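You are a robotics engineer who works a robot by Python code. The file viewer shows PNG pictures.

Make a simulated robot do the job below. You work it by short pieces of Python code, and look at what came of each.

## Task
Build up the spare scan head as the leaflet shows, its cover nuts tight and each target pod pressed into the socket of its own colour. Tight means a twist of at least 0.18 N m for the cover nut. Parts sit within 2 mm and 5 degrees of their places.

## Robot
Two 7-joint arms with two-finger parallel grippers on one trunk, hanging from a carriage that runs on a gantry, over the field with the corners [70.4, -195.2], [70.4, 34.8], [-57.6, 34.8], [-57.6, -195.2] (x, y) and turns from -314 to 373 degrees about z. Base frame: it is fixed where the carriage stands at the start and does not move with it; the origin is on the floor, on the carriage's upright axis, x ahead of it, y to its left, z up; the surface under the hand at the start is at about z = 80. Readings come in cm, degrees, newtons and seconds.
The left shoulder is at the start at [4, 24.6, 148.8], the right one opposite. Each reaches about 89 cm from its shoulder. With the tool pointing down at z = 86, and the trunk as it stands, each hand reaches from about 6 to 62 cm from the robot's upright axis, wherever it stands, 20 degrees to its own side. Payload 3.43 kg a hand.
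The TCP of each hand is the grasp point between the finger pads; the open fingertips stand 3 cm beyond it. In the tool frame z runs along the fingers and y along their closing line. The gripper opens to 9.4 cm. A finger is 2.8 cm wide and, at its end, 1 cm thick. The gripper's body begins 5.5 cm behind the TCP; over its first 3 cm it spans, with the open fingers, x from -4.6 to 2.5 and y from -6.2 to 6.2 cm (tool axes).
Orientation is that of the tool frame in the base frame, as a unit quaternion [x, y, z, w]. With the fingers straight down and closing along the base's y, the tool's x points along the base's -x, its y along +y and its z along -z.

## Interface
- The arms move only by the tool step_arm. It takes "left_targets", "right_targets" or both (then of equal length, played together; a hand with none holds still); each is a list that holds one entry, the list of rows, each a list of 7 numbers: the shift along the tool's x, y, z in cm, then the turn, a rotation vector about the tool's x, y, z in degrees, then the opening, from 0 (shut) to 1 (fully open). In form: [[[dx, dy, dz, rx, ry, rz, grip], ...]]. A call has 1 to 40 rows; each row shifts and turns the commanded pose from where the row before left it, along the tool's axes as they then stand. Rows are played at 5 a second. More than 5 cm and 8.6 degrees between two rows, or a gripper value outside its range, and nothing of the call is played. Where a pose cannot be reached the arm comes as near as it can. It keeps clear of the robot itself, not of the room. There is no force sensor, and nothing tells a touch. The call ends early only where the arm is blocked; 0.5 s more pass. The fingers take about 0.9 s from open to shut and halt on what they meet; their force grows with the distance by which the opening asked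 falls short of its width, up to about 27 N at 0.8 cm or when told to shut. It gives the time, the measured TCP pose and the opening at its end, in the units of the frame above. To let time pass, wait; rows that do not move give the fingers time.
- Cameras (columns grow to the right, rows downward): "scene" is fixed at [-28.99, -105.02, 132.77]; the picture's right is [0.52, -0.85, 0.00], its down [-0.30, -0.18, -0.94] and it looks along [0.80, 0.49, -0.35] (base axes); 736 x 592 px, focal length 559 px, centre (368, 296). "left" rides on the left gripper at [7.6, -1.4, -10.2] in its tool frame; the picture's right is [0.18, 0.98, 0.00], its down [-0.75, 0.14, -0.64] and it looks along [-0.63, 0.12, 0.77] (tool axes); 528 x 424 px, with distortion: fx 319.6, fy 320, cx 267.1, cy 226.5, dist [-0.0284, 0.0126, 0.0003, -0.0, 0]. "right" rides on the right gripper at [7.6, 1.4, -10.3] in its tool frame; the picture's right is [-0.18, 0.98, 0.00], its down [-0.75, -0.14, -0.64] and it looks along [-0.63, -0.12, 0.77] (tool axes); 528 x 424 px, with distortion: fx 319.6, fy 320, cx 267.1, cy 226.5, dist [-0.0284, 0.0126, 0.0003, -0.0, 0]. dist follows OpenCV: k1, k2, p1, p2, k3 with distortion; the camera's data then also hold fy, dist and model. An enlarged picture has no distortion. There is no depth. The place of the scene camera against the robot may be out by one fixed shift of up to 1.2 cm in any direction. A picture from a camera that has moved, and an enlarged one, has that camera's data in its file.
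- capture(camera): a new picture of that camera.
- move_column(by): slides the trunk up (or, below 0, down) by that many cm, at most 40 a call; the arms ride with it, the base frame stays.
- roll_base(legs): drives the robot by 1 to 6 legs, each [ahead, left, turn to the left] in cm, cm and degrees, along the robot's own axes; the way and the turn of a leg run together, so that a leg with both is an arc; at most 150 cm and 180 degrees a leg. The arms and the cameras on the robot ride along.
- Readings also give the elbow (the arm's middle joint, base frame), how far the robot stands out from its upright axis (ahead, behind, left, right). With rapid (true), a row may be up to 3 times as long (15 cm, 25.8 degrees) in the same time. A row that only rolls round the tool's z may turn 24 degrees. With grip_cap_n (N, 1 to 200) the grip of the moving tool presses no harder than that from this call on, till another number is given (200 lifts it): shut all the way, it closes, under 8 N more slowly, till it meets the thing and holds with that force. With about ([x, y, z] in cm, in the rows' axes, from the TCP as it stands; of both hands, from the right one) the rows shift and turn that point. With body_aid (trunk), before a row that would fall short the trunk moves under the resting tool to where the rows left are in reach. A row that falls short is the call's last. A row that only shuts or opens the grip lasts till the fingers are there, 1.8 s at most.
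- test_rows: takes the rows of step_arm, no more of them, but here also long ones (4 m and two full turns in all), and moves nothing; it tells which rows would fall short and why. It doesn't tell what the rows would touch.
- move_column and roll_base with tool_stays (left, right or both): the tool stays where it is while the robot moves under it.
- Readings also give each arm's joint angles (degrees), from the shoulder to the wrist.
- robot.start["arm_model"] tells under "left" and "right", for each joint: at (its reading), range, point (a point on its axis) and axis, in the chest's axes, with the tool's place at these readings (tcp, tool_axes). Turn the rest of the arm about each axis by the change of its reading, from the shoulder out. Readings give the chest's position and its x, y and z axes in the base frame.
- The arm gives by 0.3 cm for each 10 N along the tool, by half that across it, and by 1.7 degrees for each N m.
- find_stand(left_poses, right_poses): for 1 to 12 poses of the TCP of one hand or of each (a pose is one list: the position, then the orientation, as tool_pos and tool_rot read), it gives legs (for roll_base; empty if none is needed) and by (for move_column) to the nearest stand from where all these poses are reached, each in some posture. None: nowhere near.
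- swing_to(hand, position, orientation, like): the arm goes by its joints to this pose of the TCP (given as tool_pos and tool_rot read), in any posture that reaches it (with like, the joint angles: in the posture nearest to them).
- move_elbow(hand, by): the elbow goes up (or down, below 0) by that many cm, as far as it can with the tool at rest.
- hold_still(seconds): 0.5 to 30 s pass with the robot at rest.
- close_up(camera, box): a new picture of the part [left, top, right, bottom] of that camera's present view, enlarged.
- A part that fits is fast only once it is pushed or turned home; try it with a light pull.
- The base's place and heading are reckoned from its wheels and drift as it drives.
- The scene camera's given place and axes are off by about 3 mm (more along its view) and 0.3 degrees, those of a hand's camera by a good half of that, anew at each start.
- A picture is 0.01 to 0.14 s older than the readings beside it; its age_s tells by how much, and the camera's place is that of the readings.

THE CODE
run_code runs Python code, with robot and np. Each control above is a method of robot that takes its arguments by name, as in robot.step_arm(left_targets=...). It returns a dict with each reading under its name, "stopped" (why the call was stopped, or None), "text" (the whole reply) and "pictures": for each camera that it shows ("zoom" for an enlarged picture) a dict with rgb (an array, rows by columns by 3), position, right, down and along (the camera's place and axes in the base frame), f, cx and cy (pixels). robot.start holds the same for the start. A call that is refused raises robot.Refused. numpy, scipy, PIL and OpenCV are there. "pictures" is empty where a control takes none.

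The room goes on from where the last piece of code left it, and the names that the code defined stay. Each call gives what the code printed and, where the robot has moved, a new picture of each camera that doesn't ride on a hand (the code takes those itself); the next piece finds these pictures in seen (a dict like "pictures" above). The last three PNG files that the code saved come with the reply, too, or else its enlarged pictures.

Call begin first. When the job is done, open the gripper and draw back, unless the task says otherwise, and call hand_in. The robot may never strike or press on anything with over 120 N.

Request:
begin()

```text
The code runs in /workdir/runs/start0.
clock: 0.0
left_tool_pos: [45.31, -9.19, 113.27]
left_tool_rot: [-0.001, 1.0, 0.001, 0.0]
left_gripper_width: 9.4
left_joint angles: [28.4, -13.7, -46.6, 83.2, 28.5, -115.1, 20.8]
left_elbow: [21.33, 14.39, 121.23]
right_tool_pos: [43.26, -45.03, 114.69]
right_tool_rot: [-0.001, 1.0, 0.0, 0.0]
right_gripper_width: 9.39
right_joint angles: [76.6, 71.6, -86.1, 98.4, -81.8, -5.4, 116.4]
right_elbow: [17.53, -55.99, 145.72]
trunk travel left (down, up): [-64.1, 14.0]
robot x, y, heading: [0.08, 0.41, 0.0]
stands out: [50.4, 9.4, 31.5, 62.6]
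chest position: [0.01, -0.07, 148.79]
chest axes: [[1.0, 0.0, 0.0], [0.0, 1.0, 0.0], [0.0, 0.0, 1.0]]
at 0 s; pictures: scene
```

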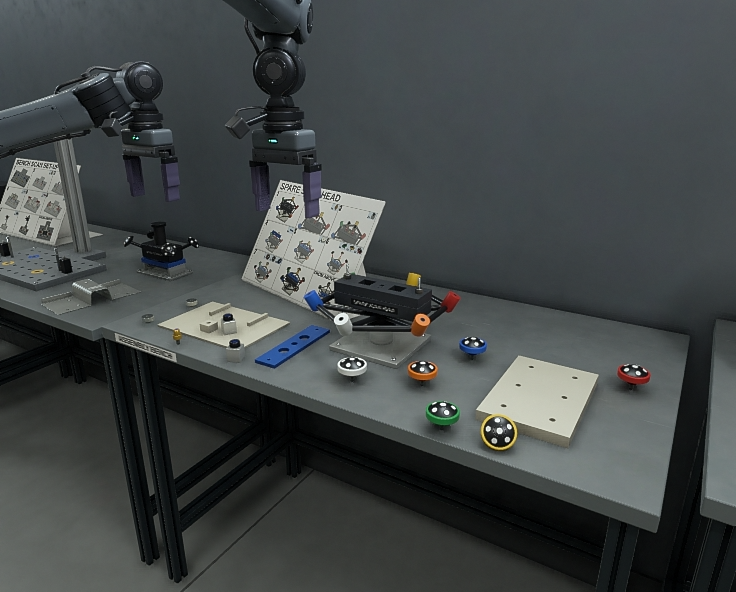

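```python
from PIL import Image
import json
print({k:(v if k not in('pictures','arm_model') else '...') for k,v in robot.start.items()})
print(robot.start['arm_model'])
def save(p,name):
    Image.fromarray(p['rgb']).save(name)
r=robot.close_up(camera='scene',box=[235,170,395,320]); save(r['pictures']['zoom'],'z1.png')
print(r['text'])
r=robot.capture(camera='left'); save(r['pictures']['left'],'l.png')
r=robot.capture(camera='right'); save(r['pictures']['right'],'r.png')
print({k:v for k,v in r['pictures']['right'].items() if k!='rgb'})
```

```text
{'stopped': None, 'text': 'clock: 0.0\nleft_tool_pos: [45.31, -9.19, 113.27]\nleft_tool_rot: [-0.001, 1.0, 0.001, 0.0]\nleft_gripper_width: 9.4\nleft_joint angles: [28.4, -13.7, -46.6, 83.2, 28.5, -115.1, 20.8]\nleft_elbow: [21.33, 14.39, 121.23]\nright_tool_pos: [43.26, -45.03, 114.69]\nright_tool_rot: [-0.001, 1.0, 0.0, 0.0]\nright_gripper_width: 9.39\nright_joint angles: [76.6, 71.6, -86.1, 98.4, -81.8, -5.4, 116.4]\nright_elbow: [17.53, -55.99, 145.72]\ntrunk travel left (down, up): [-64.1, 14.0]\nrobot x, y, heading: [0.08, 0.41, 0.0]\nstands out: [50.4, 9.4, 31.5, 62.6]\nchest position: [0.01, -0.07, 148.79]\nchest axes: [[1.0, 0.0, 0.0], [0.0, 1.0, 0.0], [0.0, 0.0, 1.0]]', 'clock': 0.0, 'left_tool_pos': [45.31, -9.19, 113.27], 'left_tool_rot': [-0.001, 1.0, 0.001, 0.0], 'left_gripper_width': 9.4, 'left_joint angles': [28.4, -13.7, -46.6, 83.2, 28.5, -115.1, 20.8], 'left_elbow': [21.33, 14.39, 121.23], 'right_tool_pos': [43.26, -45.03, 114.69], 'right_tool_rot': [-0.001, 1.0, 0.0, 0.0], 'right_gripper_width': 9.39, 'right_joint angles': [76.6, 71.6, -86.1, 98.4, -81.8, -5.4, 116.4], 'right_elbow': [17.53, -55.99, 145.72], 'trunk travel left (down, up)': [-64.1, 14.0], 'robot x, y, heading': [0.08, 0.41, 0.0], 'stands out':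 [50.4, 9.4, 31.5, 62.6], 'chest position': [0.01, -0.07, 148.79], 'chest axes': [[1.0, 0.0, 0.0], [0.0, 1.0, 0.0], [0.0, 0.0, 1.0]], 'pictures': '...', 'arm_model': '...'}
{'left': {'at': [28.41, -13.65, -46.58, 83.18, 28.55, -115.12, 20.77], 'range': [[-66.0, 170.0], [-23.0, 147.0], [-147.0, 147.0], [2.0, 144.0], [-84.0, 84.0], [-115.0, 115.0], [-172.0, 172.0]], 'point': [[4.0, 17.32, 0.0], [4.0, 24.62, 0.0], [8.7, 22.22, -8.69], [21.3, 14.41, -27.46], [38.79, -6.69, -19.74], [45.41, -9.2, -16.42], [45.41, -9.2, -21.92]], 'axis': [[0.0, -1.0, 0.0], [0.8796, 0.0, 0.4758], [-0.4623, 0.2361, 0.8547], [-0.7161, -0.6679, -0.2029], [-0.3969, 0.1505, 0.9054], [-0.3547, -0.935, 0.0], [0.0, 0.0, 1.0]], 'slides': [False, False, False, False, False, False, False], 'tcp': [45.41, -9.2, -35.42], 'tool_axes': [[-1.0, 0.0, 0.0], [0.0, 1.0, 0.0], [0.0, 0.0, -1.0]]}, 'right': {'at': [76.61, 71.57, -86.15, 98.44, -81.85, -5.44, 116.39], 'range': [[-66.0, 170.0], [-23.0, 147.0], [-147.0, 147.0], [2.0, 144.0], [-84.0, 84.0], [-115.0, 115.0], [-172.0, 172.0]], 'point': [[4.0, -17.32, 0.0], [4.0, -24.62, 0.0], [7.13, -34.26, -0.74], [17.35, -55.77, -2.96], [43.67, -45.79, -7.26], [43.34, -45.12, -15.04], [43.34, -45.12, -20.54]], 'axis': [[0.0, -1.0, 0.0], [-0.2316, 0.0, -0.9728], [0.3076, -0.9487, -0.0732], [0.1691, -0.0212, 0.9854], [0.4417, -0.8921, -0.095], [0.8961, 0.4438, -0.0003], [-0.0003, 0.0001, -1.0]], 'slides': [False, False, False, False, False, False, False], 'tcp': [43.33, -45.12, -34.04], 'tool_axes': [[-1.0, 0.0009, 0.0003], [0.0009, 1.0, 0.0001], [-0.0003, 0.0001, -1.0]]}}
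3.95 times; it has an f, cx and cy of its own
{'position': array([ 35.61, -43.84, 125.02]), 'right': array([ 1.842e-01,  9.828e-01, -6.000e-04]), 'down': array([ 0.7533, -0.1408,  0.6424]), 'along': array([ 0.6314, -0.1187, -0.7664]), 'f': 319.6, 'cx': 267.1, 'cy': 226.5, 'fy': 320.0, 'dist': array([-0.0284,  0.0126,  0.0003, -0.    ,  0.    ]), 'model': 'radial', 'age_s': 0.109}
at 0 s; pictures: z1.png, l.png, r.png
```

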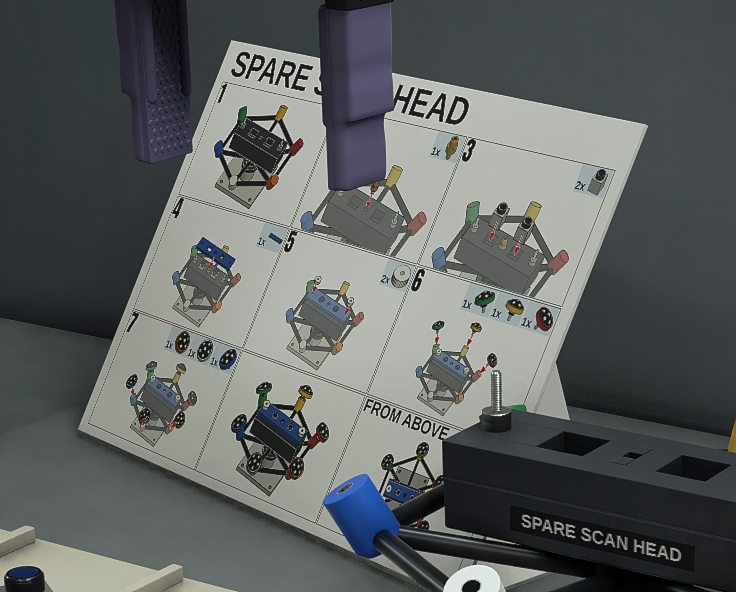

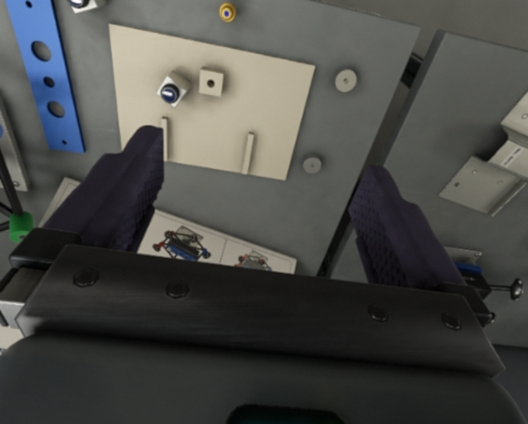

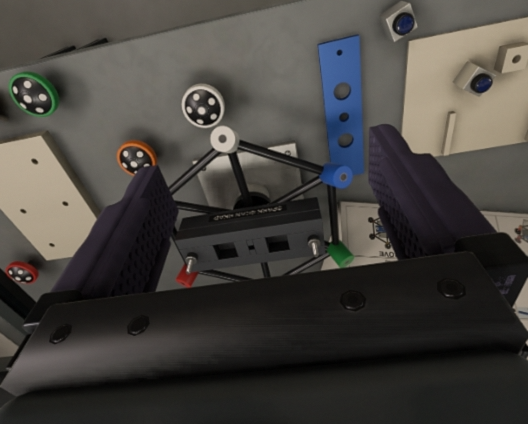

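```python
def zoom(cam,box,name):
    r=robot.close_up(camera=cam,box=box); p=r['pictures']['zoom']; save(p,name); return p
zoom('scene',[130,280,340,400],'z1.png')
zoom('scene',[290,255,480,400],'z2.png')
zoom('scene',[400,320,680,470],'z3.png')
```

```text
at 0 s; pictures: z1.png, z2.png, z3.png
```

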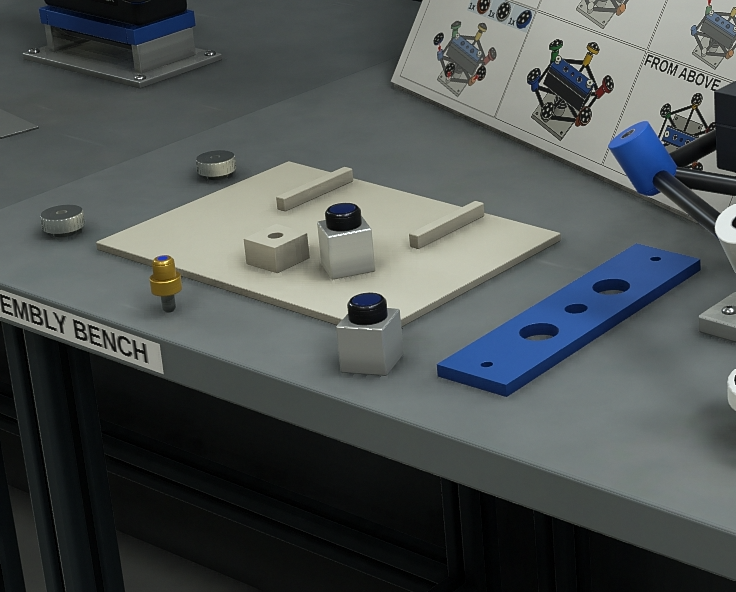

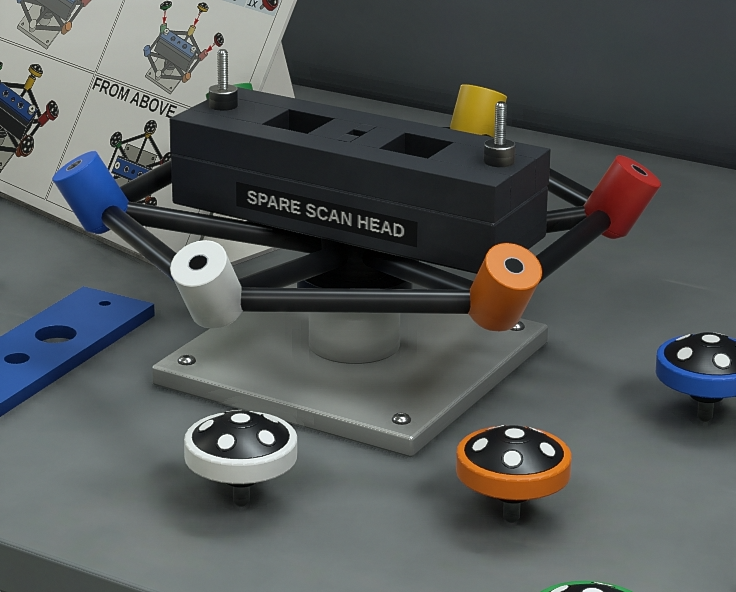

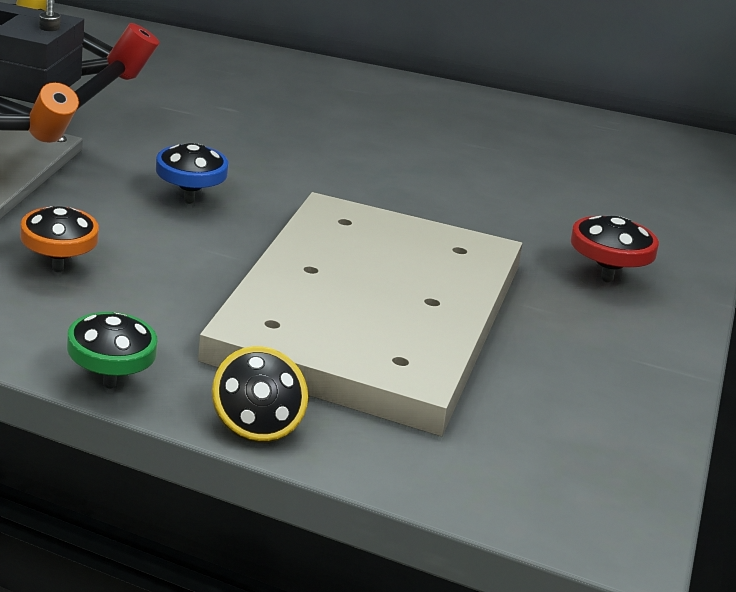

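```python
import cv2
from scipy.spatial.transform import Rotation as Rot
np.set_printoptions(precision=3,suppress=True,linewidth=150)
S=dict(robot.start)
def upd(r):
    for k,v in r.items():
        if k not in('pictures','text'): S[k]=v
    return r
def pose(h):
    return np.array(S[h+'_tool_pos'],float), Rot.from_quat(S[h+'_tool_rot']).as_matrix()
def ray(p,u,v):
    fy=p.get('fy',p['f'])
    if 'dist' in p and p['dist'] is not None and np.any(np.array(p['dist'])!=0):
        K=np.array([[p['f'],0,p['cx']],[0,fy,p['cy']],[0,0,1.]])
        x,y=cv2.undistortPoints(np.array([[[u,v]]],float),K,np.array(p['dist'],float))[0,0]
    else:
        x=(u-p['cx'])/p['f']; y=(v-p['cy'])/fy
    d=np.array(p['along'])+x*np.array(p['right'])+y*np.array(p['down'])
    return np.array(p['position'],float), d/np.linalg.norm(d)
def onz(p,u,v,z):
    o,d=ray(p,u,v); return o+d*(z-o[2])/d[2]
def proj(p,X):
    X=np.atleast_2d(np.array(X,float))-np.array(p['position'])
    M=np.array([p['right'],p['down'],p['along']],float)
    c=X@np.linalg.inv(M)
    x=c[:,0]/c[:,2]; y=c[:,1]/c[:,2]
    if 'dist' in p and p['dist'] is not None:
        k1,k2,p1,p2,k3=p['dist']; r2=x*x+y*y; f=1+k1*r2+k2*r2*r2+k3*r2**3
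        x,y=x*f+2*p1*x*y+p2*(r2+2*x*x), y*f+p1*(r2+2*y*y)+2*p2*x*y
    return np.stack([p['cx']+p['f']*x,p['cy']+p.get('fy',p['f'])*y],1)
def tri(obs):
    A=np.zeros((3,3));b=np.zeros(3);rs=[]
    for p,u,v in obs:
        o,d=ray(p,u,v); M=np.eye(3)-np.outer(d,d); A+=M;b+=M@o; rs.append((o,M))
    X=np.linalg.solve(A,b)
    return X,[float(np.round(np.linalg.norm(M@(X-o)),3)) for o,M in rs]
sc=robot.start['pictures']['scene']
print({k:v for k,v in sc.items() if k!='rgb'})
for n,(u,v,z) in dict(leafL=(243,279,80),leafTL=(285,180,100),nut1=(148,318,81),nut2=(191,302,81),pin=(178,342,80),cam1=(235,358,80),cam2=(229,332,80.3),plateA=(255,361,80.5),plateB=(274,366,80.5),plateC=(329,329,80.5),plateD=(312,324,80.5),
   white=(352,382,80),orange=(422,385,80),blue=(473,358,80),green=(443,428,80),yellow=(499,440,81),red=(632,390,80),baseL=(330,352,80),baseF=(396,372,80),baseR=(431,343,80),edge1=(105,331,80),edge2=(660,517,80),edge3=(690,335,80)).items():
    print(n,onz(sc,u,v,z))
```

```text
{'position': array([ -28.99, -105.02,  132.77]), 'right': array([ 0.524, -0.852,  0.   ]), 'down': array([-0.3  , -0.184, -0.936]), 'along': array([ 0.797,  0.49 , -0.352]), 'f': 558.8, 'cx': 368.0, 'cy': 296.0, 'age_s': 0.122}
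leafL [83.422  6.87  80.   ]
leafTL [133.367  30.951 100.   ]
nut1 [48.136  3.881 81.   ]
nut2 [60.831  3.322 81.   ]
pin [ 44.135 -11.011  80.   ]
cam1 [ 45.024 -27.206  80.   ]
cam2 [ 53.435 -17.223  80.3  ]
plateA [ 45.466 -32.353  80.5  ]
plateB [ 45.821 -37.06   80.5  ]
plateC [ 66.363 -35.915  80.5  ]
plateD [ 66.629 -30.853  80.5  ]
white [ 49.318 -53.326  80.   ]
orange [ 55.269 -65.187  80.   ]
blue [ 70.835 -69.205  80.   ]
green [ 44.369 -74.446  80.   ]
yellow [ 44.557 -83.838  81.   ]
red [ 73.985 -99.173  80.   ]
baseL [ 57.608 -42.36   80.   ]
baseF [ 57.183 -58.542  80.   ]
baseR [ 72.822 -58.666  80.   ]
edge1 [39.385  7.973 80.   ]
edge2 [  40.594 -107.076   80.   ]
edge3 [ 107.313 -106.767   80.   ]
at 0 s; pictures: none, as the robot has not moved
```

```python
R0=np.diag([-1.,1,-1])
def Rz(a): return Rot.from_euler('z',a,degrees=True).as_matrix()
def Ry(a): return Rot.from_euler('y',a,degrees=True).as_matrix()
def Rx(a): return Rot.from_euler('x',a,degrees=True).as_matrix()
G={'left':1.0,'right':1.0}
def mkrows(p0,Ra,p1,Rb,g,step=3.0,astep=7.0,n=None):
    rv=Rot.from_matrix(Ra.T@Rb).as_rotvec()
    if n is None: n=int(max(1,np.ceil(np.linalg.norm(p1-p0)/step),np.ceil(np.degrees(np.linalg.norm(rv))/astep)))
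    rows=[];Rc=Ra.copy()
    dR=Rot.from_rotvec(rv/n).as_matrix()
    for i in range(n):
        d=Rc.T@((p1-p0)/n)
        rows.append([*map(float,d),*map(float,np.degrees(rv/n)),float(g)])
        Rc=Rc@dR
    return rows
def play(h,rows,**kw):
    r=None
    for i in range(0,len(rows),40):
        r=upd(robot.step_arm(**{h+'_targets':[rows[i:i+40]]},**kw))
        if r['stopped']: print('STOPPED',r['stopped']); break
    return r
def err(h,p,R):
    pp,RR=pose(h); return pp-np.array(p), np.degrees(Rot.from_matrix(RR@R.T).as_rotvec())
def goto(h,p,R=None,g=None,step=3.0,astep=7.0,verbose=True,**kw):
    p0,Ra=pose(h)
    if R is None: R=Ra
    if g is None: g=G[h]
    G[h]=g
    p=np.array(p,float)
    r=play(h,mkrows(p0,Ra,p,R,g,step,astep),**kw)
    if verbose:
        e=err(h,p,R); print(h,'at',S[h+'_tool_pos'],'err',e[0],e[1],'w',S[h+'_gripper_width'],'t',S['clock'])
    return r
def test(h,wps):
    p0,Ra=pose(h);rows=[]
    for p,R in wps:
        p=np.array(p,float);rows+=mkrows(p0,Ra,p,R,G[h],step=10,astep=20);p0,Ra=p,R
    r=robot.test_rows(**{h+'_targets':[rows]}); return r['text']
def cap(cam,name=None):
    r=upd(robot.capture(camera=cam)); p=r['pictures'][cam]
    if name: save(p,name)
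    return p
Rl=Ry(-35)@R0
print(Rl[:,2])
print(test('left',[([58,-10,112],Rl)]))
```

```text
[ 0.574  0.    -0.819]
every row is in reach
at 0 s; pictures: scene
```

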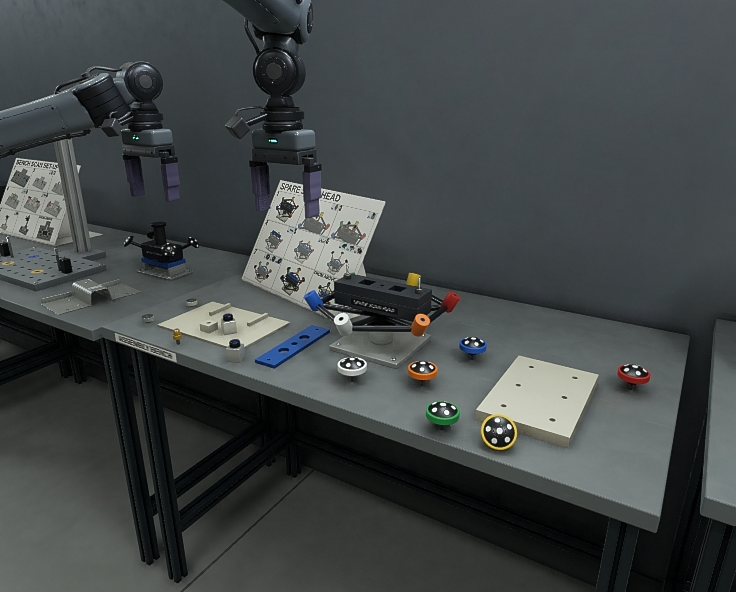

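```python
goto('left',[58,-10,110],Rl)
p=cap('left')
Image.fromarray(p['rgb'][::-1,::-1]).save('l.png')
```

```text
left at [58.14, -9.94, 110.11] err [0.14 0.06 0.11] [-0.006 -0.022 -0.362] w 9.4 t 1.7
at 2 s; pictures: scene, l.png
```

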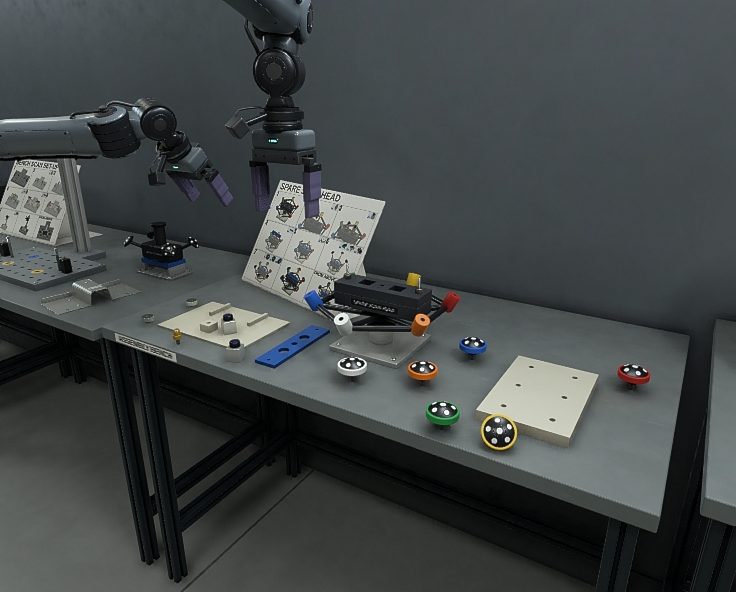

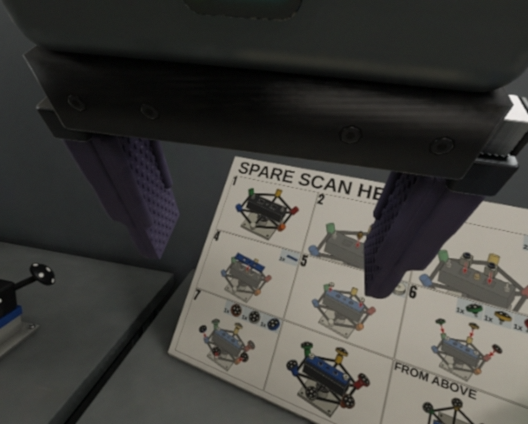

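```python
goto('left',[60,-20,113],Ry(-40)@R0)
p=cap('left')
Image.fromarray(p['rgb'][::-1,::-1]).save('l.png')
```

```text
left at [60.15, -19.92, 113.13] err [0.15 0.08 0.13] [0.137 0.014 0.294] w 9.4 t 3.9
at 4 s; pictures: scene, l.png
```

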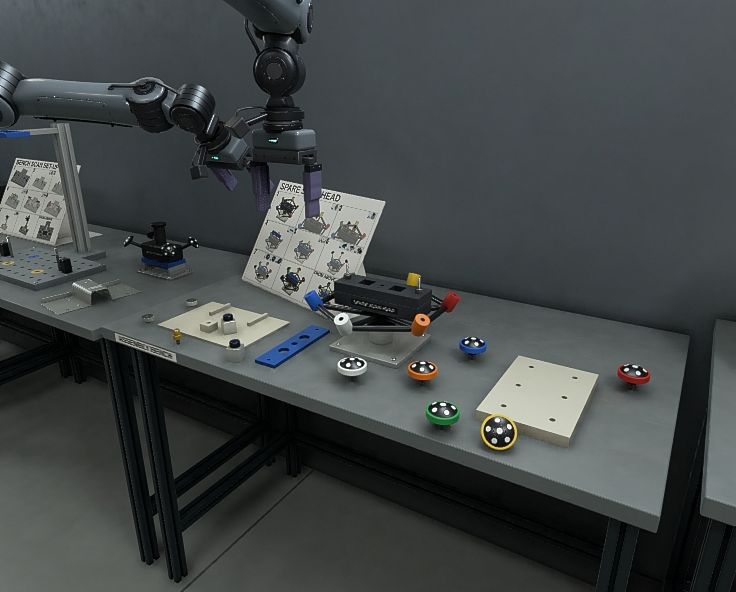

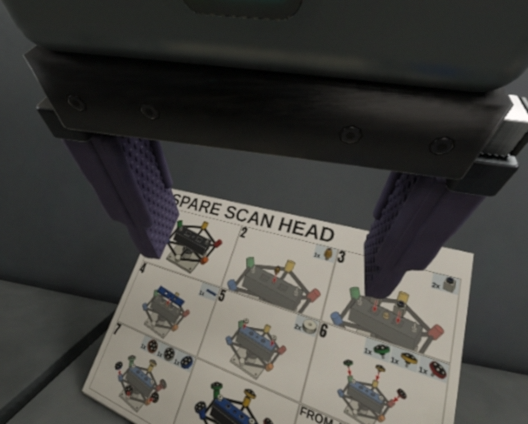

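```python
def zf(cam,box,name):
    # box given in the flipped picture
    l,t,r_,b=box
    r=upd(robot.close_up(camera=cam,box=[528-r_,424-b,528-l,424-t])); p=r['pictures']['zoom']
    Image.fromarray(p['rgb'][::-1,::-1]).save(name); return p
zf('left',[220,225,345,320],'z1.png')
zf('left',[325,245,465,355],'z2.png')
zf('left',[120,260,330,400],'z3.png')
```

```text
at 4 s; pictures: z1.png, z2.png, z3.png
```

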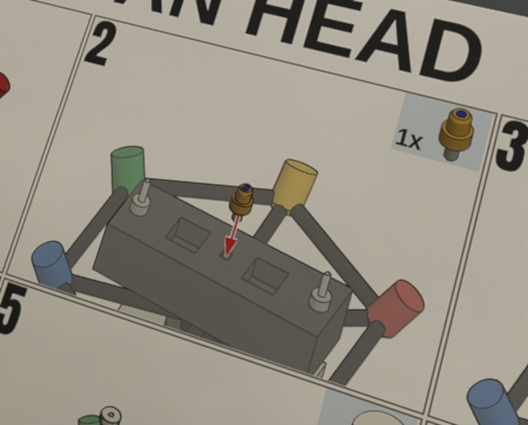

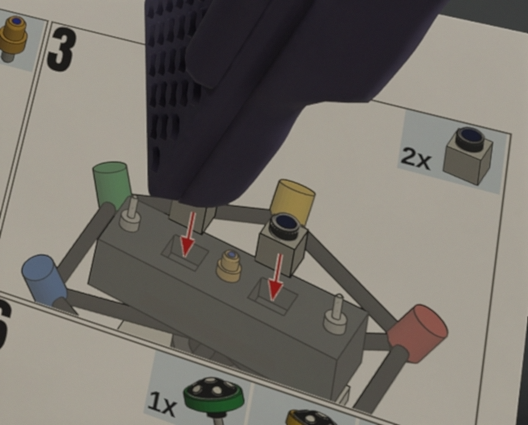

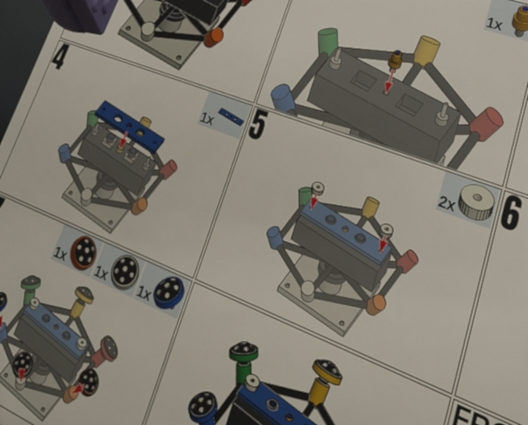

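```python
zf('left',[135,275,225,340],'z1.png')
goto('left',[62,-18,107],Ry(-28)@R0)
p=cap('left')
Image.fromarray(p['rgb'][::-1,::-1]).save('l.png')
```

```text
left at [61.3, -18.74, 108.75] err [-0.7  -0.74  1.75] [-0.111 -3.796 -0.028] w 9.4 t 4.6
at 5 s; pictures: scene, z1.png, l.png
```

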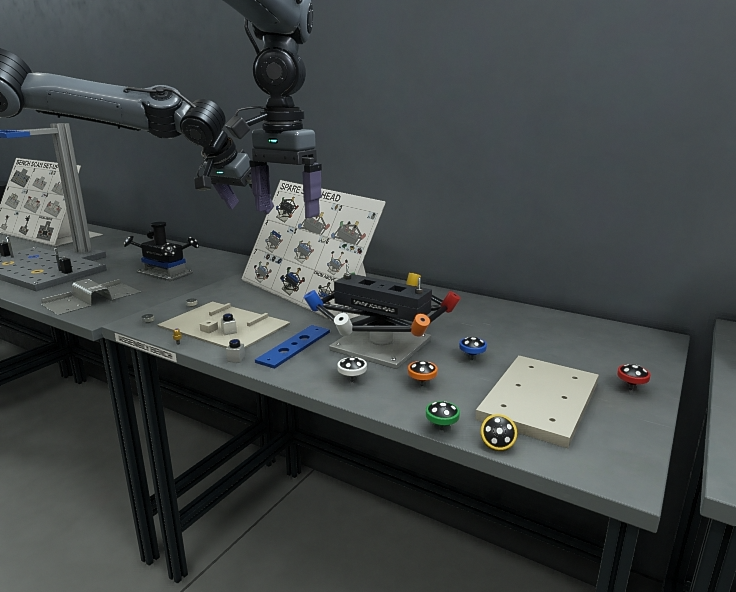

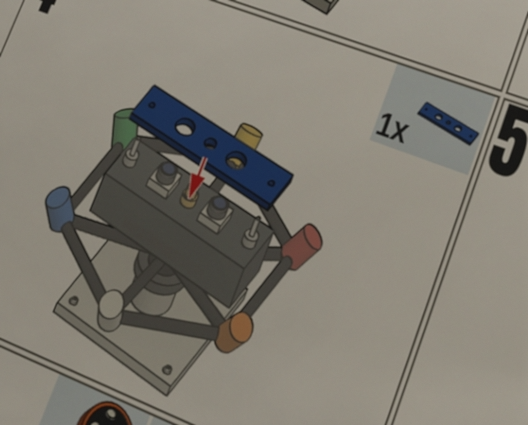

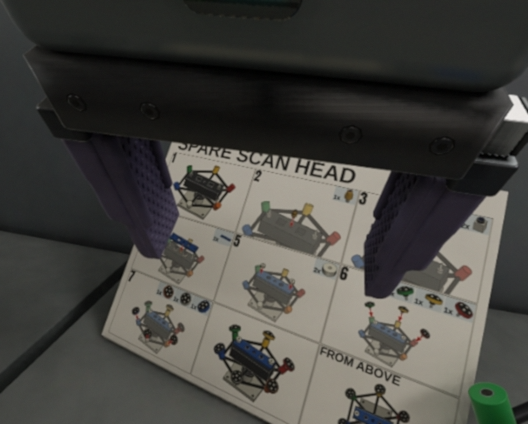

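```python
zf('left',[330,265,480,385],'z1.png')
zf('left',[105,265,225,365],'z2.png')
zf('left',[190,300,450,424],'z3.png')
```

```text
at 5 s; pictures: z1.png, z2.png, z3.png
```

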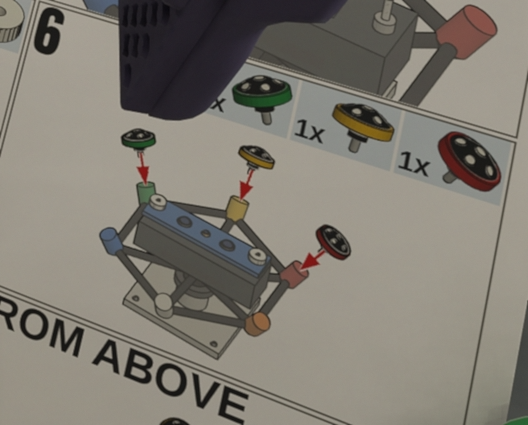

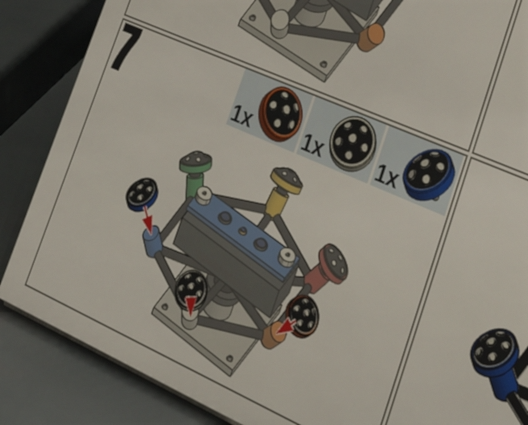

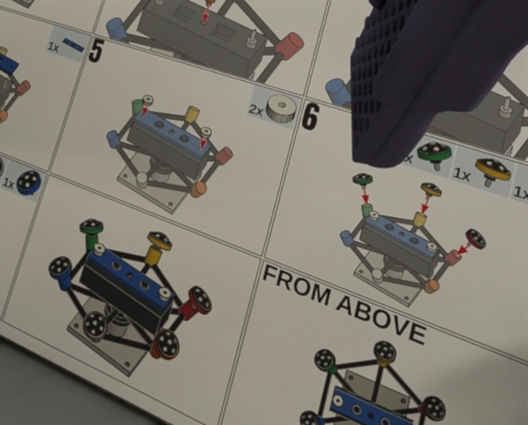

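```python
print(test('left',[([45,-5,113],R0),([30,22,113],R0)]))
print(test('right',[([30,-30,114],R0)]))
goto('left',[45,0,113],R0)
goto('left',[30,22,113],R0)
goto('right',[30,-30,114],R0)
print(S['left_joint angles'],S['right_joint angles'],S['left_elbow'],S['right_elbow'])
```

```text
left hand would fall short: row 2, 3, 4, 5, 6, 7 (row 2: the arm would meet the robot's body; short by 3.0 cm and 4.0 degrees; another posture of the arm reaches the last pose; with body_aid the robot looks for a place from which the rows are in reach)
every row is in reach
left at [45.8, -0.88, 112.61] err [ 0.8  -0.88 -0.39] [-0.458 -1.948  0.   ] w 9.4 t 7.8
left at [45.65, -0.66, 112.54] err [ 15.65 -22.66  -0.46] [-0.344 -1.948  0.   ] w 9.4 t 8.3
right at [29.94, -29.97, 113.99] err [-0.06  0.03 -0.01] [-0.115  0.     0.   ] w 9.39 t 10.1
[17.9, -8.6, -32.2, 96.7, 4.4, -114.6, 29.2] [84.2, 69.2, -103.2, 135.5, -78.2, -14.7, 155.1] [16.61, 18.0, 118.52] [18.59, -55.45, 147.1]
at 10 s; pictures: scene
```

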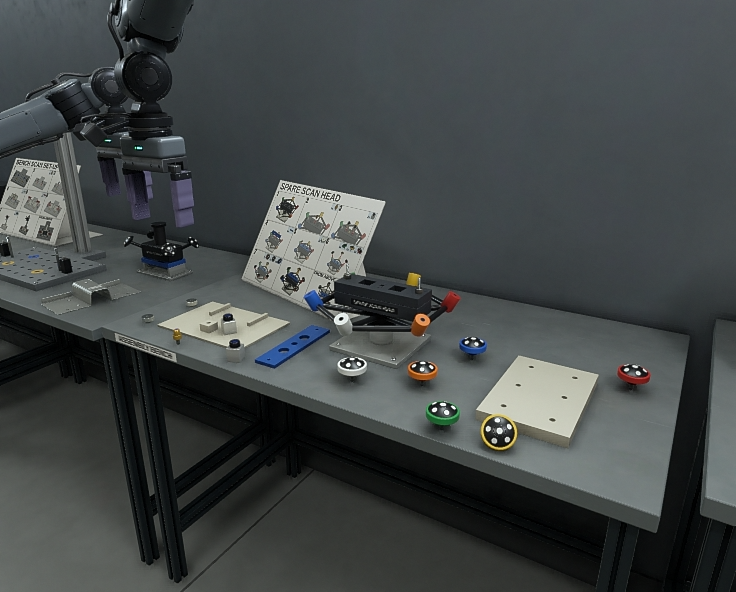

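```python
from scipy.optimize import least_squares
AM=robot.start['arm_model']
def fk(h,q,full=False):
    m=AM[h]; R=np.eye(3); t=np.zeros(3); pts=[]
    for i in range(7):
        a=np.array(m['axis'][i]);a=a/np.linalg.norm(a); p=np.array(m['point'][i])
        pts.append(R@p+t)
        Ri=Rot.from_rotvec(a*np.radians(q[i]-m['at'][i])).as_matrix()
        t=R@(p-Ri@p)+t; R=R@Ri
    P=R@np.array(m['tcp'])+t; RR=R@np.array(m['tool_axes']).T
    return (P,RR,pts) if full else (P,RR)
def chest():
    return np.array(S['chest position']),np.array(S['chest axes']).T
def ik(h,p,R,q0,c=None,w=0.002):
    cp,cR=chest() if c is None else c
    pl=cR.T@(np.array(p)-cp); Rl=cR.T@R
    rg=np.array(AM[h]['range']); q0=np.clip(np.array(q0,float),rg[:,0]+1,rg[:,1]-1)
    def f(q):
        P,RR=fk(h,q)
        return np.r_[P-pl,np.degrees(Rot.from_matrix(RR@Rl.T).as_rotvec())*0.3,w*(q-q0)]
    s=least_squares(f,q0,bounds=(rg[:,0],rg[:,1]))
    return s.x,np.linalg.norm(s.fun[:6])
for h in('left','right'):
    P,RR=fk(h,S[h+'_joint angles']); print(P+chest()[0],S[h+'_tool_pos'])
rng=np.random.default_rng(0)
def sols(h,p,R,n=20,c=None):
    rg=np.array(AM[h]['range']);out=[]
    for i in range(n):
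        q,e=ik(h,p,R,rng.uniform(rg[:,0],rg[:,1]),c)
        if e<0.1:
            mg=np.min(np.minimum(q-rg[:,0],rg[:,1]-q))
            out.append((mg,q,fk(h,q,True)[2][3]))
    out.sort(key=lambda x:-x[0]); return out
for mg,q,el in sols('left',[32,22,113],R0): print(round(mg),q.round(),el.round())
print()
for mg,q,el in sols('right',[32,-22,113],R0): print(round(mg),q.round(),el.round())
```

```text
[ 45.516  -0.814 112.546] [45.66, -0.66, 112.53]
[ 29.955 -30.077 113.961] [29.94, -29.97, 113.99]
0 [ 76.  53. -94. 131. -84. -17. 168.] [26. 50. -6.]
0 [ 109.   42. -135.  133.  -57.  -10.  172.] [30. 46.  6.]
0 [ 109.   42. -135.  133.  -57.  -10.  172.] [30. 46.  6.]

3 [  86.   51. -106.  132.  -77.  -15.  169.] [ 28. -49.  -3.]
2 [  91.   50. -113.  132.  -73.  -14.  170.] [ 28. -49.  -1.]
0 [ 76.  52. -94. 131. -84. -17. 168.] [ 26. -49.  -6.]
0 [ 76.  52. -94. 131. -84. -17. 168.] [ 26. -49.  -6.]
0 [ 76.  52. -94. 131. -84. -17. 168.] [ 26. -49.  -6.]
0 [ 76.  52. -94. 131. -84. -17. 168.] [ 27. -49.  -6.]
at 10 s; pictures: none, as the robot has not moved
```

```python
def ikm(h,p,R,q0=None,c=None,free7=False):
    cp,cR=chest() if c is None else c
    pl=cR.T@(np.array(p)-cp); Rl=cR.T@R
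    rg=np.array(AM[h]['range'],float); mid=rg.mean(1); half=(rg[:,1]-rg[:,0])/2
    if q0 is None: q0=np.array([50,40,-50,90,-40,-40,60.])
    def f(q):
        P,RR=fk(h,q)
        m=np.minimum(q-rg[:,0],rg[:,1]-q)
        pen=np.exp(-m/15)
        if free7:
            pen[6]=0; e=(RR[:,2]-Rl[:,2])*17
        else: e=np.degrees(Rot.from_matrix(RR@Rl.T).as_rotvec())*0.3
        return np.r_[P-pl,e,0.1*pen]
    s=least_squares(f,q0,bounds=(rg[:,0],rg[:,1]),max_nfev=60)
    q=s.x; m=np.minimum(q-rg[:,0],rg[:,1]-q)
    return q,np.linalg.norm(s.fun[:6]),m
c0=(np.zeros(3),np.eye(3))
for dz in(-40,-52,-65):
  for x in (15,30,45):
    for y in (-45,-25,-5,10):
        q,e,m=ikm('right',[x,y,dz],R0,c=c0)
        print(dz,x,y,q.round(),round(e,2),round(m.min()))
```

```text
-40 15 -45 [ 49. 110. -96. 137. -47. -20. 108.] 0.0 7
-40 15 -25 [ 45.  63. -87. 144. -84. -37. 168.] 2.81 0
-40 15 -5 [ 34.  36. -80. 138. -84. -48. 172.] 6.19 0
-40 15 10 [  -0.    1.  -72.  117.    0. -115.   72.] 0.23 0
-40 30 -45 [  77.   88. -103.  119.  -66.  -13.  118.] 0.0 18
-40 30 -25 [  88.   55. -119.  131.  -67.  -20.  162.] 0.0 10
-40 30 -5 [ 64.  26. -89. 117. -84. -23. 172.] 2.99 0
-40 30 10 [ 65.  -1. -90.  92. -84. -20. 172.] 3.83 0
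-40 45 -45 [  93.   64. -119.   93.  -63.    0.  118.] 0.0 21
-40 45 -25 [  93.   43. -119.  104.  -63.   -4.  149.] 0.0 21
-40 45 -5 [  84.   16. -106.   92.  -72.   -6.  166.] 0.0 6
-40 45 10 [  80.   -9. -103.   66.  -76.   -4.  166.] 0.0 6
-52 15 -45 [ 11.  92. -77. 120. -27. -25. 102.] 0.0 24
-52 15 -25 [ 27.  64. -88. 129. -53. -53. 136.] 0.0 15
-52 15 -5 [-19.  22. -48. 121. -22. -92.  74.] 0.0 23
-52 15 10 [ -1.   5. -74. 102.   5. -97.  69.] 0.0 18
-52 30 -45 [ 41.  78. -83. 104. -51. -18. 109.] 0.0 33
-52 30 -25 [  57.   54. -102.  114.  -60.  -32.  143.] 0.0 24
-52 30 -5 [ 54.  20. -97. 101. -76. -36. 169.] 0.0 3
-52 30 10 [  4.  -5. -54.  89.   5. -95.  49.] 0.0 18
-52 45 -45 [ 62.  58. -95.  76. -58.  -7. 107.] 0.0 26
-52 45 -25 [  68.   40. -105.   87.  -60.  -15.  135.] 0.0 24
-52 45 -5 [ 63.  13. -96.  74. -70. -22. 148.] 0.0 14
-52 45 10 [ 31. -15. -36.  51. -56. -81.  94.] 0.0 8
-65 15 -45 [  5.  72. -76.  95. -20. -23.  94.] 0.0 49
-65 15 -25 [  5.  54. -74. 105. -28. -49. 102.] 0.0 39
-65 15 -5 [  6.  25. -74.  95. -36. -68. 109.] 0.0 47
-65 15 10 [  7.   2. -77.  75. -28. -73. 103.] 0.0 25
-65 30 -45 [ 27.  62. -79.  80. -39. -17.  97.] 0.0 45
-65 30 -25 [ 28.  45. -78.  89. -47. -38. 114.] 0.0 37
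-65 30 -5 [ 16.  16. -60.  78. -53. -62. 108.] 0.0 31
-65 30 10 [ 18.  -6. -62.  58. -37. -67.  96.] 0.0 17
-65 45 -45 [ 43.  41. -79.  44. -50.  -8.  87.] 0.0 34
-65 45 -25 [ 41.  30. -76.  58. -54. -27. 105.] 0.0 30
-65 45 -5 [ 29.   3. -47.  47. -46. -58.  84.] 0.0 26
-65 45 10 [ 34. -23. -38.  17.  -9. -56.  51.] 0.5 0
at 10 s; pictures: none, as the robot has not moved
```

```python
def quat(R): return [float(x) for x in Rot.from_matrix(R).as_quat()]
for h,y in(('left',1),('right',-1)):
  for yaw in(-90,0,90,180):
    q,e,m=ikm(h,[32,y*30,-45],Rz(yaw)@R0,c=c0); print(h,yaw,q.round(),round(e,2),round(m.min()))
```

```text
left -90 [  80.   62. -117.  121.  -61.  -22.   55.] 0.0 23
left 0 [  79.   62. -115.  121.  -61.  -22.  144.] 0.0 23
left 90 [ -17.   -1.    8.  124.    6. -107.   77.] 0.01 8
left 180 [  79.   62. -116.  121.  -61.  -22.  -35.] 0.0 23
right -90 [ -17.    1.    7.  124.    9. -107.   75.] 0.01 8
right 0 [  79.   62. -115.  121.  -61.  -22.  144.] 0.0 23
right 90 [  80.   62. -117.  121.  -61.  -22.   55.] 0.0 23
right 180 [  80.   62. -117.  121.  -61.  -22.  -35.] 0.0 23
at 10 s; pictures: none, as the robot has not moved
```

```python
r=upd(robot.move_column(by=5)); print(S['chest position'],S['left_tool_pos'])
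RL=Rz(-90)@R0; RR_=Rz(90)@R0
q,e,m=ikm('left',[32,30,110],RL); print(q,e)
try:
    r=upd(robot.swing_to(hand='left',position=[32,30,110],orientation=quat(RL),like=[float(x) for x in q]))
    print(r['text'])
except robot.Refused as ex: print('refused',ex)
print(test('right',[([30,-35,110],RR_)]))
```

```text
[0.06, -0.05, 153.62] [45.55, -0.55, 117.67]
[  82.761   62.353 -117.854  122.943  -61.914  -20.78    56.179] 0.00016843314577912898
clock: 14.5
left_tool_pos: [31.97, 29.98, 110.0]
left_tool_rot: [0.707, 0.707, 0.001, 0.0]
left_gripper_width: 9.4
left_joint angles: [84.0, 62.1, -118.8, 123.3, -61.9, -20.5, 56.9]
left_elbow: [21.85, 53.23, 149.68]
right_tool_pos: [30.21, -30.07, 119.06]
right_tool_rot: [-0.001, 1.0, 0.0, 0.0]
right_gripper_width: 9.39
right_joint angles: [86.8, 69.5, -104.1, 136.3, -78.8, -13.1, 155.7]
right_elbow: [18.63, -55.26, 151.87]
trunk travel left (down, up): [-69.1, 9.0]
robot x, y, heading: [0.08, 0.41, 0.0]
stands out: [40.7, 9.4, 61.0, 62.3]
chest position: [-0.06, -0.01, 153.36]
chest axes: [[1.0, 0.0, 0.0001], [0.0, 1.0, -0.0001], [-0.0001, 0.0001, 1.0]]
every row is in reach
at 14 s; pictures: scene
```

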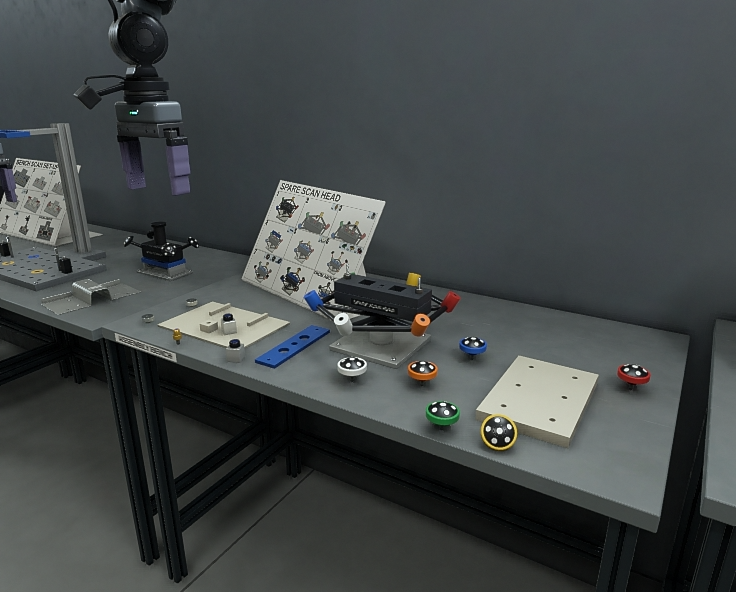

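```python
goto('right',[30,-35,111],RR_)
r=upd(robot.roll_base(legs=[[0,-48,0],[30,0,0]])); print(r['text'])
```

```text
right at [29.85, -34.87, 111.04] err [-0.15  0.13  0.04] [-0.243 -0.081 -0.324] w 9.39 t 17.6
clock: 22.2
left_tool_pos: [61.88, -17.43, 110.03]
left_tool_rot: [0.708, 0.706, 0.0, -0.001]
left_gripper_width: 9.4
left_joint angles: [84.4, 62.2, -118.6, 123.6, -62.5, -20.2, 57.2]
left_elbow: [51.94, 5.82, 149.91]
right_tool_pos: [59.52, -82.31, 110.91]
right_tool_rot: [-0.703, 0.711, -0.002, -0.001]
right_gripper_width: 9.39
right_joint angles: [79.9, 74.1, -112.2, 125.9, -65.0, -20.6, 48.2]
right_elbow: [45.42, -103.63, 149.81]
trunk travel left (down, up): [-68.3, 9.8]
robot x, y, heading: [29.81, -47.48, -0.2]
stands out: [40.7, 9.4, 61.1, 63.9]
chest position: [29.88, -47.43, 152.98]
chest axes: [[1.0, -0.0031, -0.0001], [0.0031, 1.0, 0.0], [0.0001, 0.0, 1.0]]
at 22 s; pictures: scene
```

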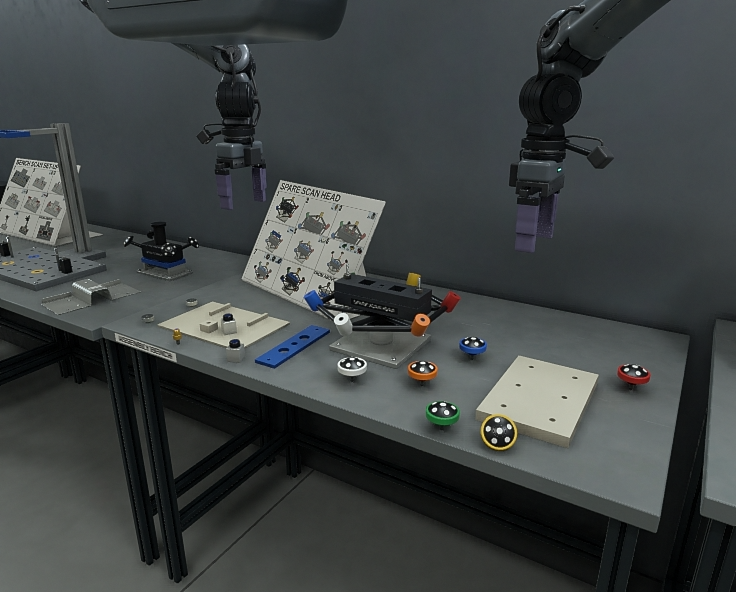

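```python
for i in range(6):
    r=play('left',[[0,0,0,0,0,0,1.0]]); print(S['left_tool_pos'],S['left_tool_rot'],S['chest position'],S['right_tool_pos'],S['clock'])
for i in range(6):
    r=play('left',[[0,0,-1 if i%2==0 else 1,0,0,0,1.0]]); print(S['left_tool_pos'],S['left_tool_rot'],S['chest position'],S['right_tool_pos'],S['clock'])
p=cap('left','l.png'); print({k:v for k,v in p.items() if k!='rgb'})
p=cap('right','r.png')
```

```text
[61.9, -17.43, 110.04] [0.708, 0.706, 0.0, -0.001] [29.89, -47.43, 152.98] [59.54, -82.3, 110.91] 22.4
[61.93, -17.43, 110.04] [0.708, 0.706, 0.0, -0.001] [29.92, -47.43, 152.98] [59.79, -82.35, 111.03] 22.7
[62.09, -17.46, 109.96] [0.708, 0.706, 0.0, -0.001] [29.93, -47.43, 152.98] [59.8, -82.36, 111.03] 23.0
[62.09, -17.46, 109.96] [0.708, 0.706, 0.0, -0.001] [29.93, -47.43, 152.98] [59.8, -82.36, 111.03] 23.3
[62.09, -17.46, 109.96] [0.708, 0.706, 0.0, -0.001] [29.93, -47.43, 152.98] [59.8, -82.35, 111.03] 23.6
[62.09, -17.47, 109.96] [0.708, 0.706, 0.0, -0.001] [29.93, -47.43, 152.98] [59.8, -82.35, 111.03] 23.9
[61.87, -17.54, 110.97] [0.708, 0.706, 0.0, -0.001] [30.01, -47.4, 153.94] [59.77, -82.36, 111.0] 24.6
[62.04, -17.42, 109.94] [0.708, 0.706, 0.0, -0.001] [30.02, -47.4, 153.94] [59.8, -82.35, 111.03] 25.1
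[62.03, -17.4, 110.97] [0.708, 0.706, 0.0, -0.001] [30.02, -47.4, 153.94] [59.8, -82.36, 111.02] 25.7
[62.07, -17.44, 109.98] [0.708, 0.706, 0.0, -0.001] [30.02, -47.39, 153.94] [59.8, -82.34, 111.03] 26.4
[62.1, -17.5, 110.99] [0.708, 0.706, 0.001, 0.0] [30.02, -47.4, 153.94] [59.79, -82.36, 111.03] 27.0
[62.04, -17.47, 110.04] [0.708, 0.706, 0.0, -0.001] [30.02, -47.4, 153.94] [59.8, -82.36, 111.03] 27.7
{'position': array([ 60.5 ,  -9.86, 120.26]), 'right': array([0.983, 0.183, 0.001]), 'down': array([ 0.14 , -0.756,  0.64 ]), 'along': array([ 0.118, -0.629, -0.769]), 'f': 319.6, 'cx': 267.1, 'cy': 226.5, 'fy': 320.0, 'dist': array([-0.028,  0.013,  0.   , -0.   ,  0.   ]), 'model': 'radial', 'age_s': 0.105}
at 28 s; pictures: scene, l.png, r.png
```

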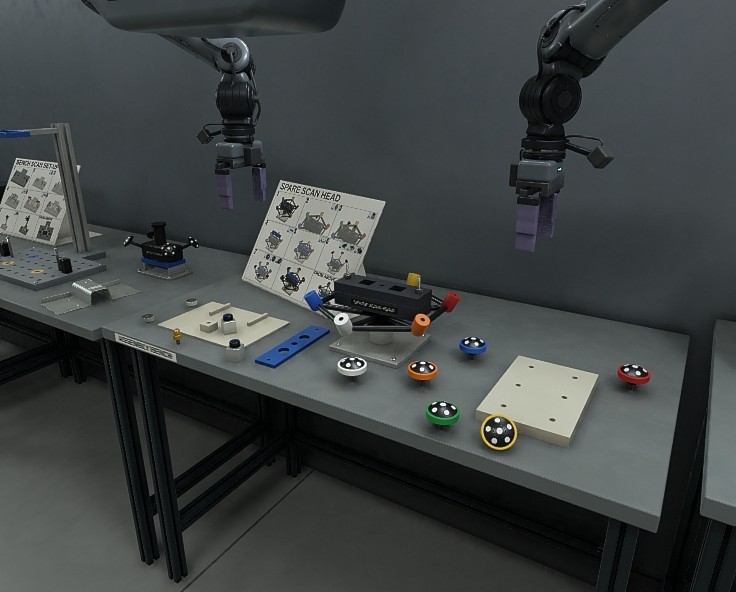

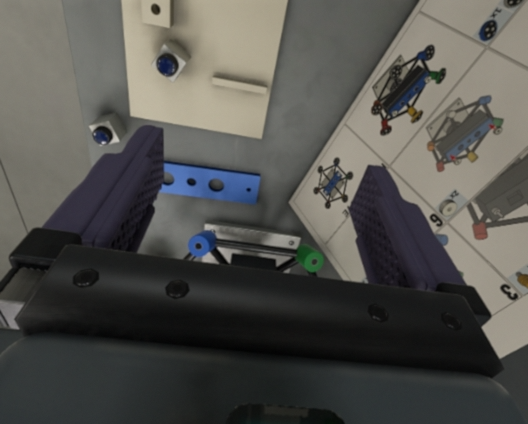

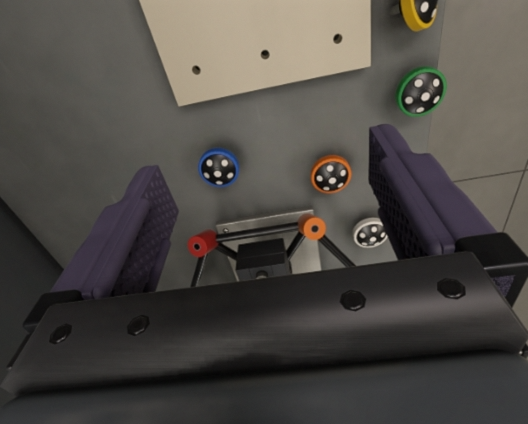

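```python
pl=cap('left'); pr=cap('right'); sc=cap('scene')
print('blue',tri([(pl,200,245),(sc,309.5,296.5)]))
print('orange',tri([(pr,315,228),(sc,422.5,323.5)]))
print('red',tri([(pr,197,246),(sc,455,299)]))
print('bluepod',tri([(pr,218,168),(sc,473,338)]))
print('orangepod',tri([(pr,331,180),(sc,422.5,362)]))
print('greenpod',tri([(pr,425,96),(sc,443,403)]))
print('cam1',tri([(pl,102,135),(sc,234.5,341.5)]))
print('cam2',tri([(pl,166,64),(sc,228,316)]))
print('leaf corner',onz(pl,290,202,80),onz(sc,243,279,80))
for n,(u,v) in dict(studL=(347.5,268),studR=(419.3,281.5),hole=(382,289)).items():
    print(n,[onz(sc,u,v,z).round(1) for z in(90,93,96)])
```

```text
blue (array([ 57.375, -37.631,  91.692]), [0.019, 0.019])
orange (array([ 57.244, -64.023,  91.464]), [0.195, 0.195])
red (array([ 72.453, -63.935,  91.381]), [0.154, 0.154])
bluepod (array([ 68.136, -70.579,  85.499]), [0.759, 0.759])
orangepod (array([ 54.12 , -66.096,  85.224]), [0.509, 0.509])
greenpod (array([ 43.14 , -75.12 ,  85.331]), [0.418, 0.418])
cam1 (array([ 44.107, -28.702,  84.53 ]), [0.164, 0.164])
cam2 (array([ 51.856, -19.309,  85.283]), [0.163, 0.163])
leaf corner [ 69.263 -37.325  80.   ] [83.422  6.87  80.   ]
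studL [array([ 82.2, -30.7,  90. ]), array([ 74.4, -35.9,  93. ]), array([ 66.6, -41.1,  96. ])]
studR [array([ 82.3, -50.7,  90. ]), array([ 74.5, -54.5,  93. ]), array([ 66.7, -58.3,  96. ])]
hole [array([ 73.3, -45.8,  90. ]), array([ 66.2, -50. ,  93. ]), array([ 59. , -54.1,  96. ])]
at 28 s; pictures: none, as the robot has not moved
```

```python
CMD={}
RES={'left':[],'right':[]}
def swing(h,p,R,like=None):
    if like is None:
        like,e,m=ikm(h,p,R,q0=np.clip(np.array(S[h+'_joint angles']),np.array(AM[h]['range'])[:,0]+1,np.array(AM[h]['range'])[:,1]-1))
    r=upd(robot.swing_to(hand=h,position=[float(x) for x in p],orientation=quat(R),like=[float(x) for x in like]))
    CMD[h]=(np.array(p,float),R.copy()); RES[h]=[]
    e=err(h,p,R); print('swing',h,S[h+'_tool_pos'],e[0],e[1],r['stopped'],S[h+'_joint angles'])
    return r
class Short(Exception): pass
def goto(h,p=None,R=None,g=None,step=3.0,astep=7.0,verbose=True,check=True,n=None,tail=0,**kw):
    p0,Ra=CMD[h]
    if R is None: R=Ra
    if p is None: p=p0
    if g is None: g=G[h]
    p=np.array(p,float)
    rows=mkrows(p0,Ra,p,R,g,step,astep,n)+[[0,0,0,0,0,0,float(g)]]*tail
    if check:
        t=robot.test_rows(**{h+'_targets':[rows[:40]]})['text']
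        if 'every row is in reach' not in t: raise Short(t)
    G[h]=g
    r=play(h,rows,**kw)
    CMD[h]=(p,R.copy())
    e=err(h,p,R); RES[h].append(np.r_[e[0],e[1]])
    if verbose or r['stopped'] or np.linalg.norm(e[0])>0.35: print(h,'cmd',p,'err',e[0],e[1].round(2),'w',S[h+'_gripper_width'],'t',S['clock'],'q',np.round(S[h+'_joint angles']))
    if r['stopped']: raise Short(str(r['stopped']))
    return r
swing('left',[62,-20,110],RL)
swing('right',[58,-85,111],RR_)
VIEWS=[]
def view(h,name=None,box=None):
    if box is None: p=cap(h)
    else: p=upd(robot.close_up(camera=h,box=[float(b) for b in box]))['pictures']['zoom']
    p=dict(p); p['hand']=h
    if h!='scene':
        p['cmd']=CMD[h]; p['read']=pose(h)
    if name: save(p,name)
    return p
p=view('left','l.png'); VIEWS.append(p)
print(p['position'],p['right'],p['down'],p['along'])
pp,RR=pose('left'); print(RR.T@(p['position']-pp),RR.T@p['right'],RR.T@p['down'],RR.T@p['along'])
goto('left',[65,-48,105],RL)
p=view('left','l2.png'); VIEWS.append(p)
```

```text
swing left [62.14, -20.08, 109.96] [ 0.14 -0.08 -0.04] [ 0.081 -0.081 -0.162] None [80.7, 58.0, -115.5, 123.2, -63.7, -21.9, 61.3]
swing right [58.16, -84.89, 110.99] [ 0.16  0.11 -0.01] [-0.081 -0.081  0.   ] None [77.7, 79.7, -112.0, 125.9, -62.5, -21.3, 41.3]
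[ 60.63 -12.49 120.28] [0.983 0.182 0.001] [ 0.139 -0.755  0.641] [ 0.117 -0.63  -0.767]
[  7.57   -1.546 -10.327] [ 0.184  0.983 -0.002] [-0.753  0.14  -0.642] [-0.631  0.12   0.766]
left cmd [ 65. -48. 105.] err [ 0.1  -0.09 -0.11] [ 0.24  0.08 -0.16] w 9.4 t 31.9 q [  70.    7. -108.   92.  -70.  -20.   85.]
at 32 s; pictures: scene, l.png, l2.png
```

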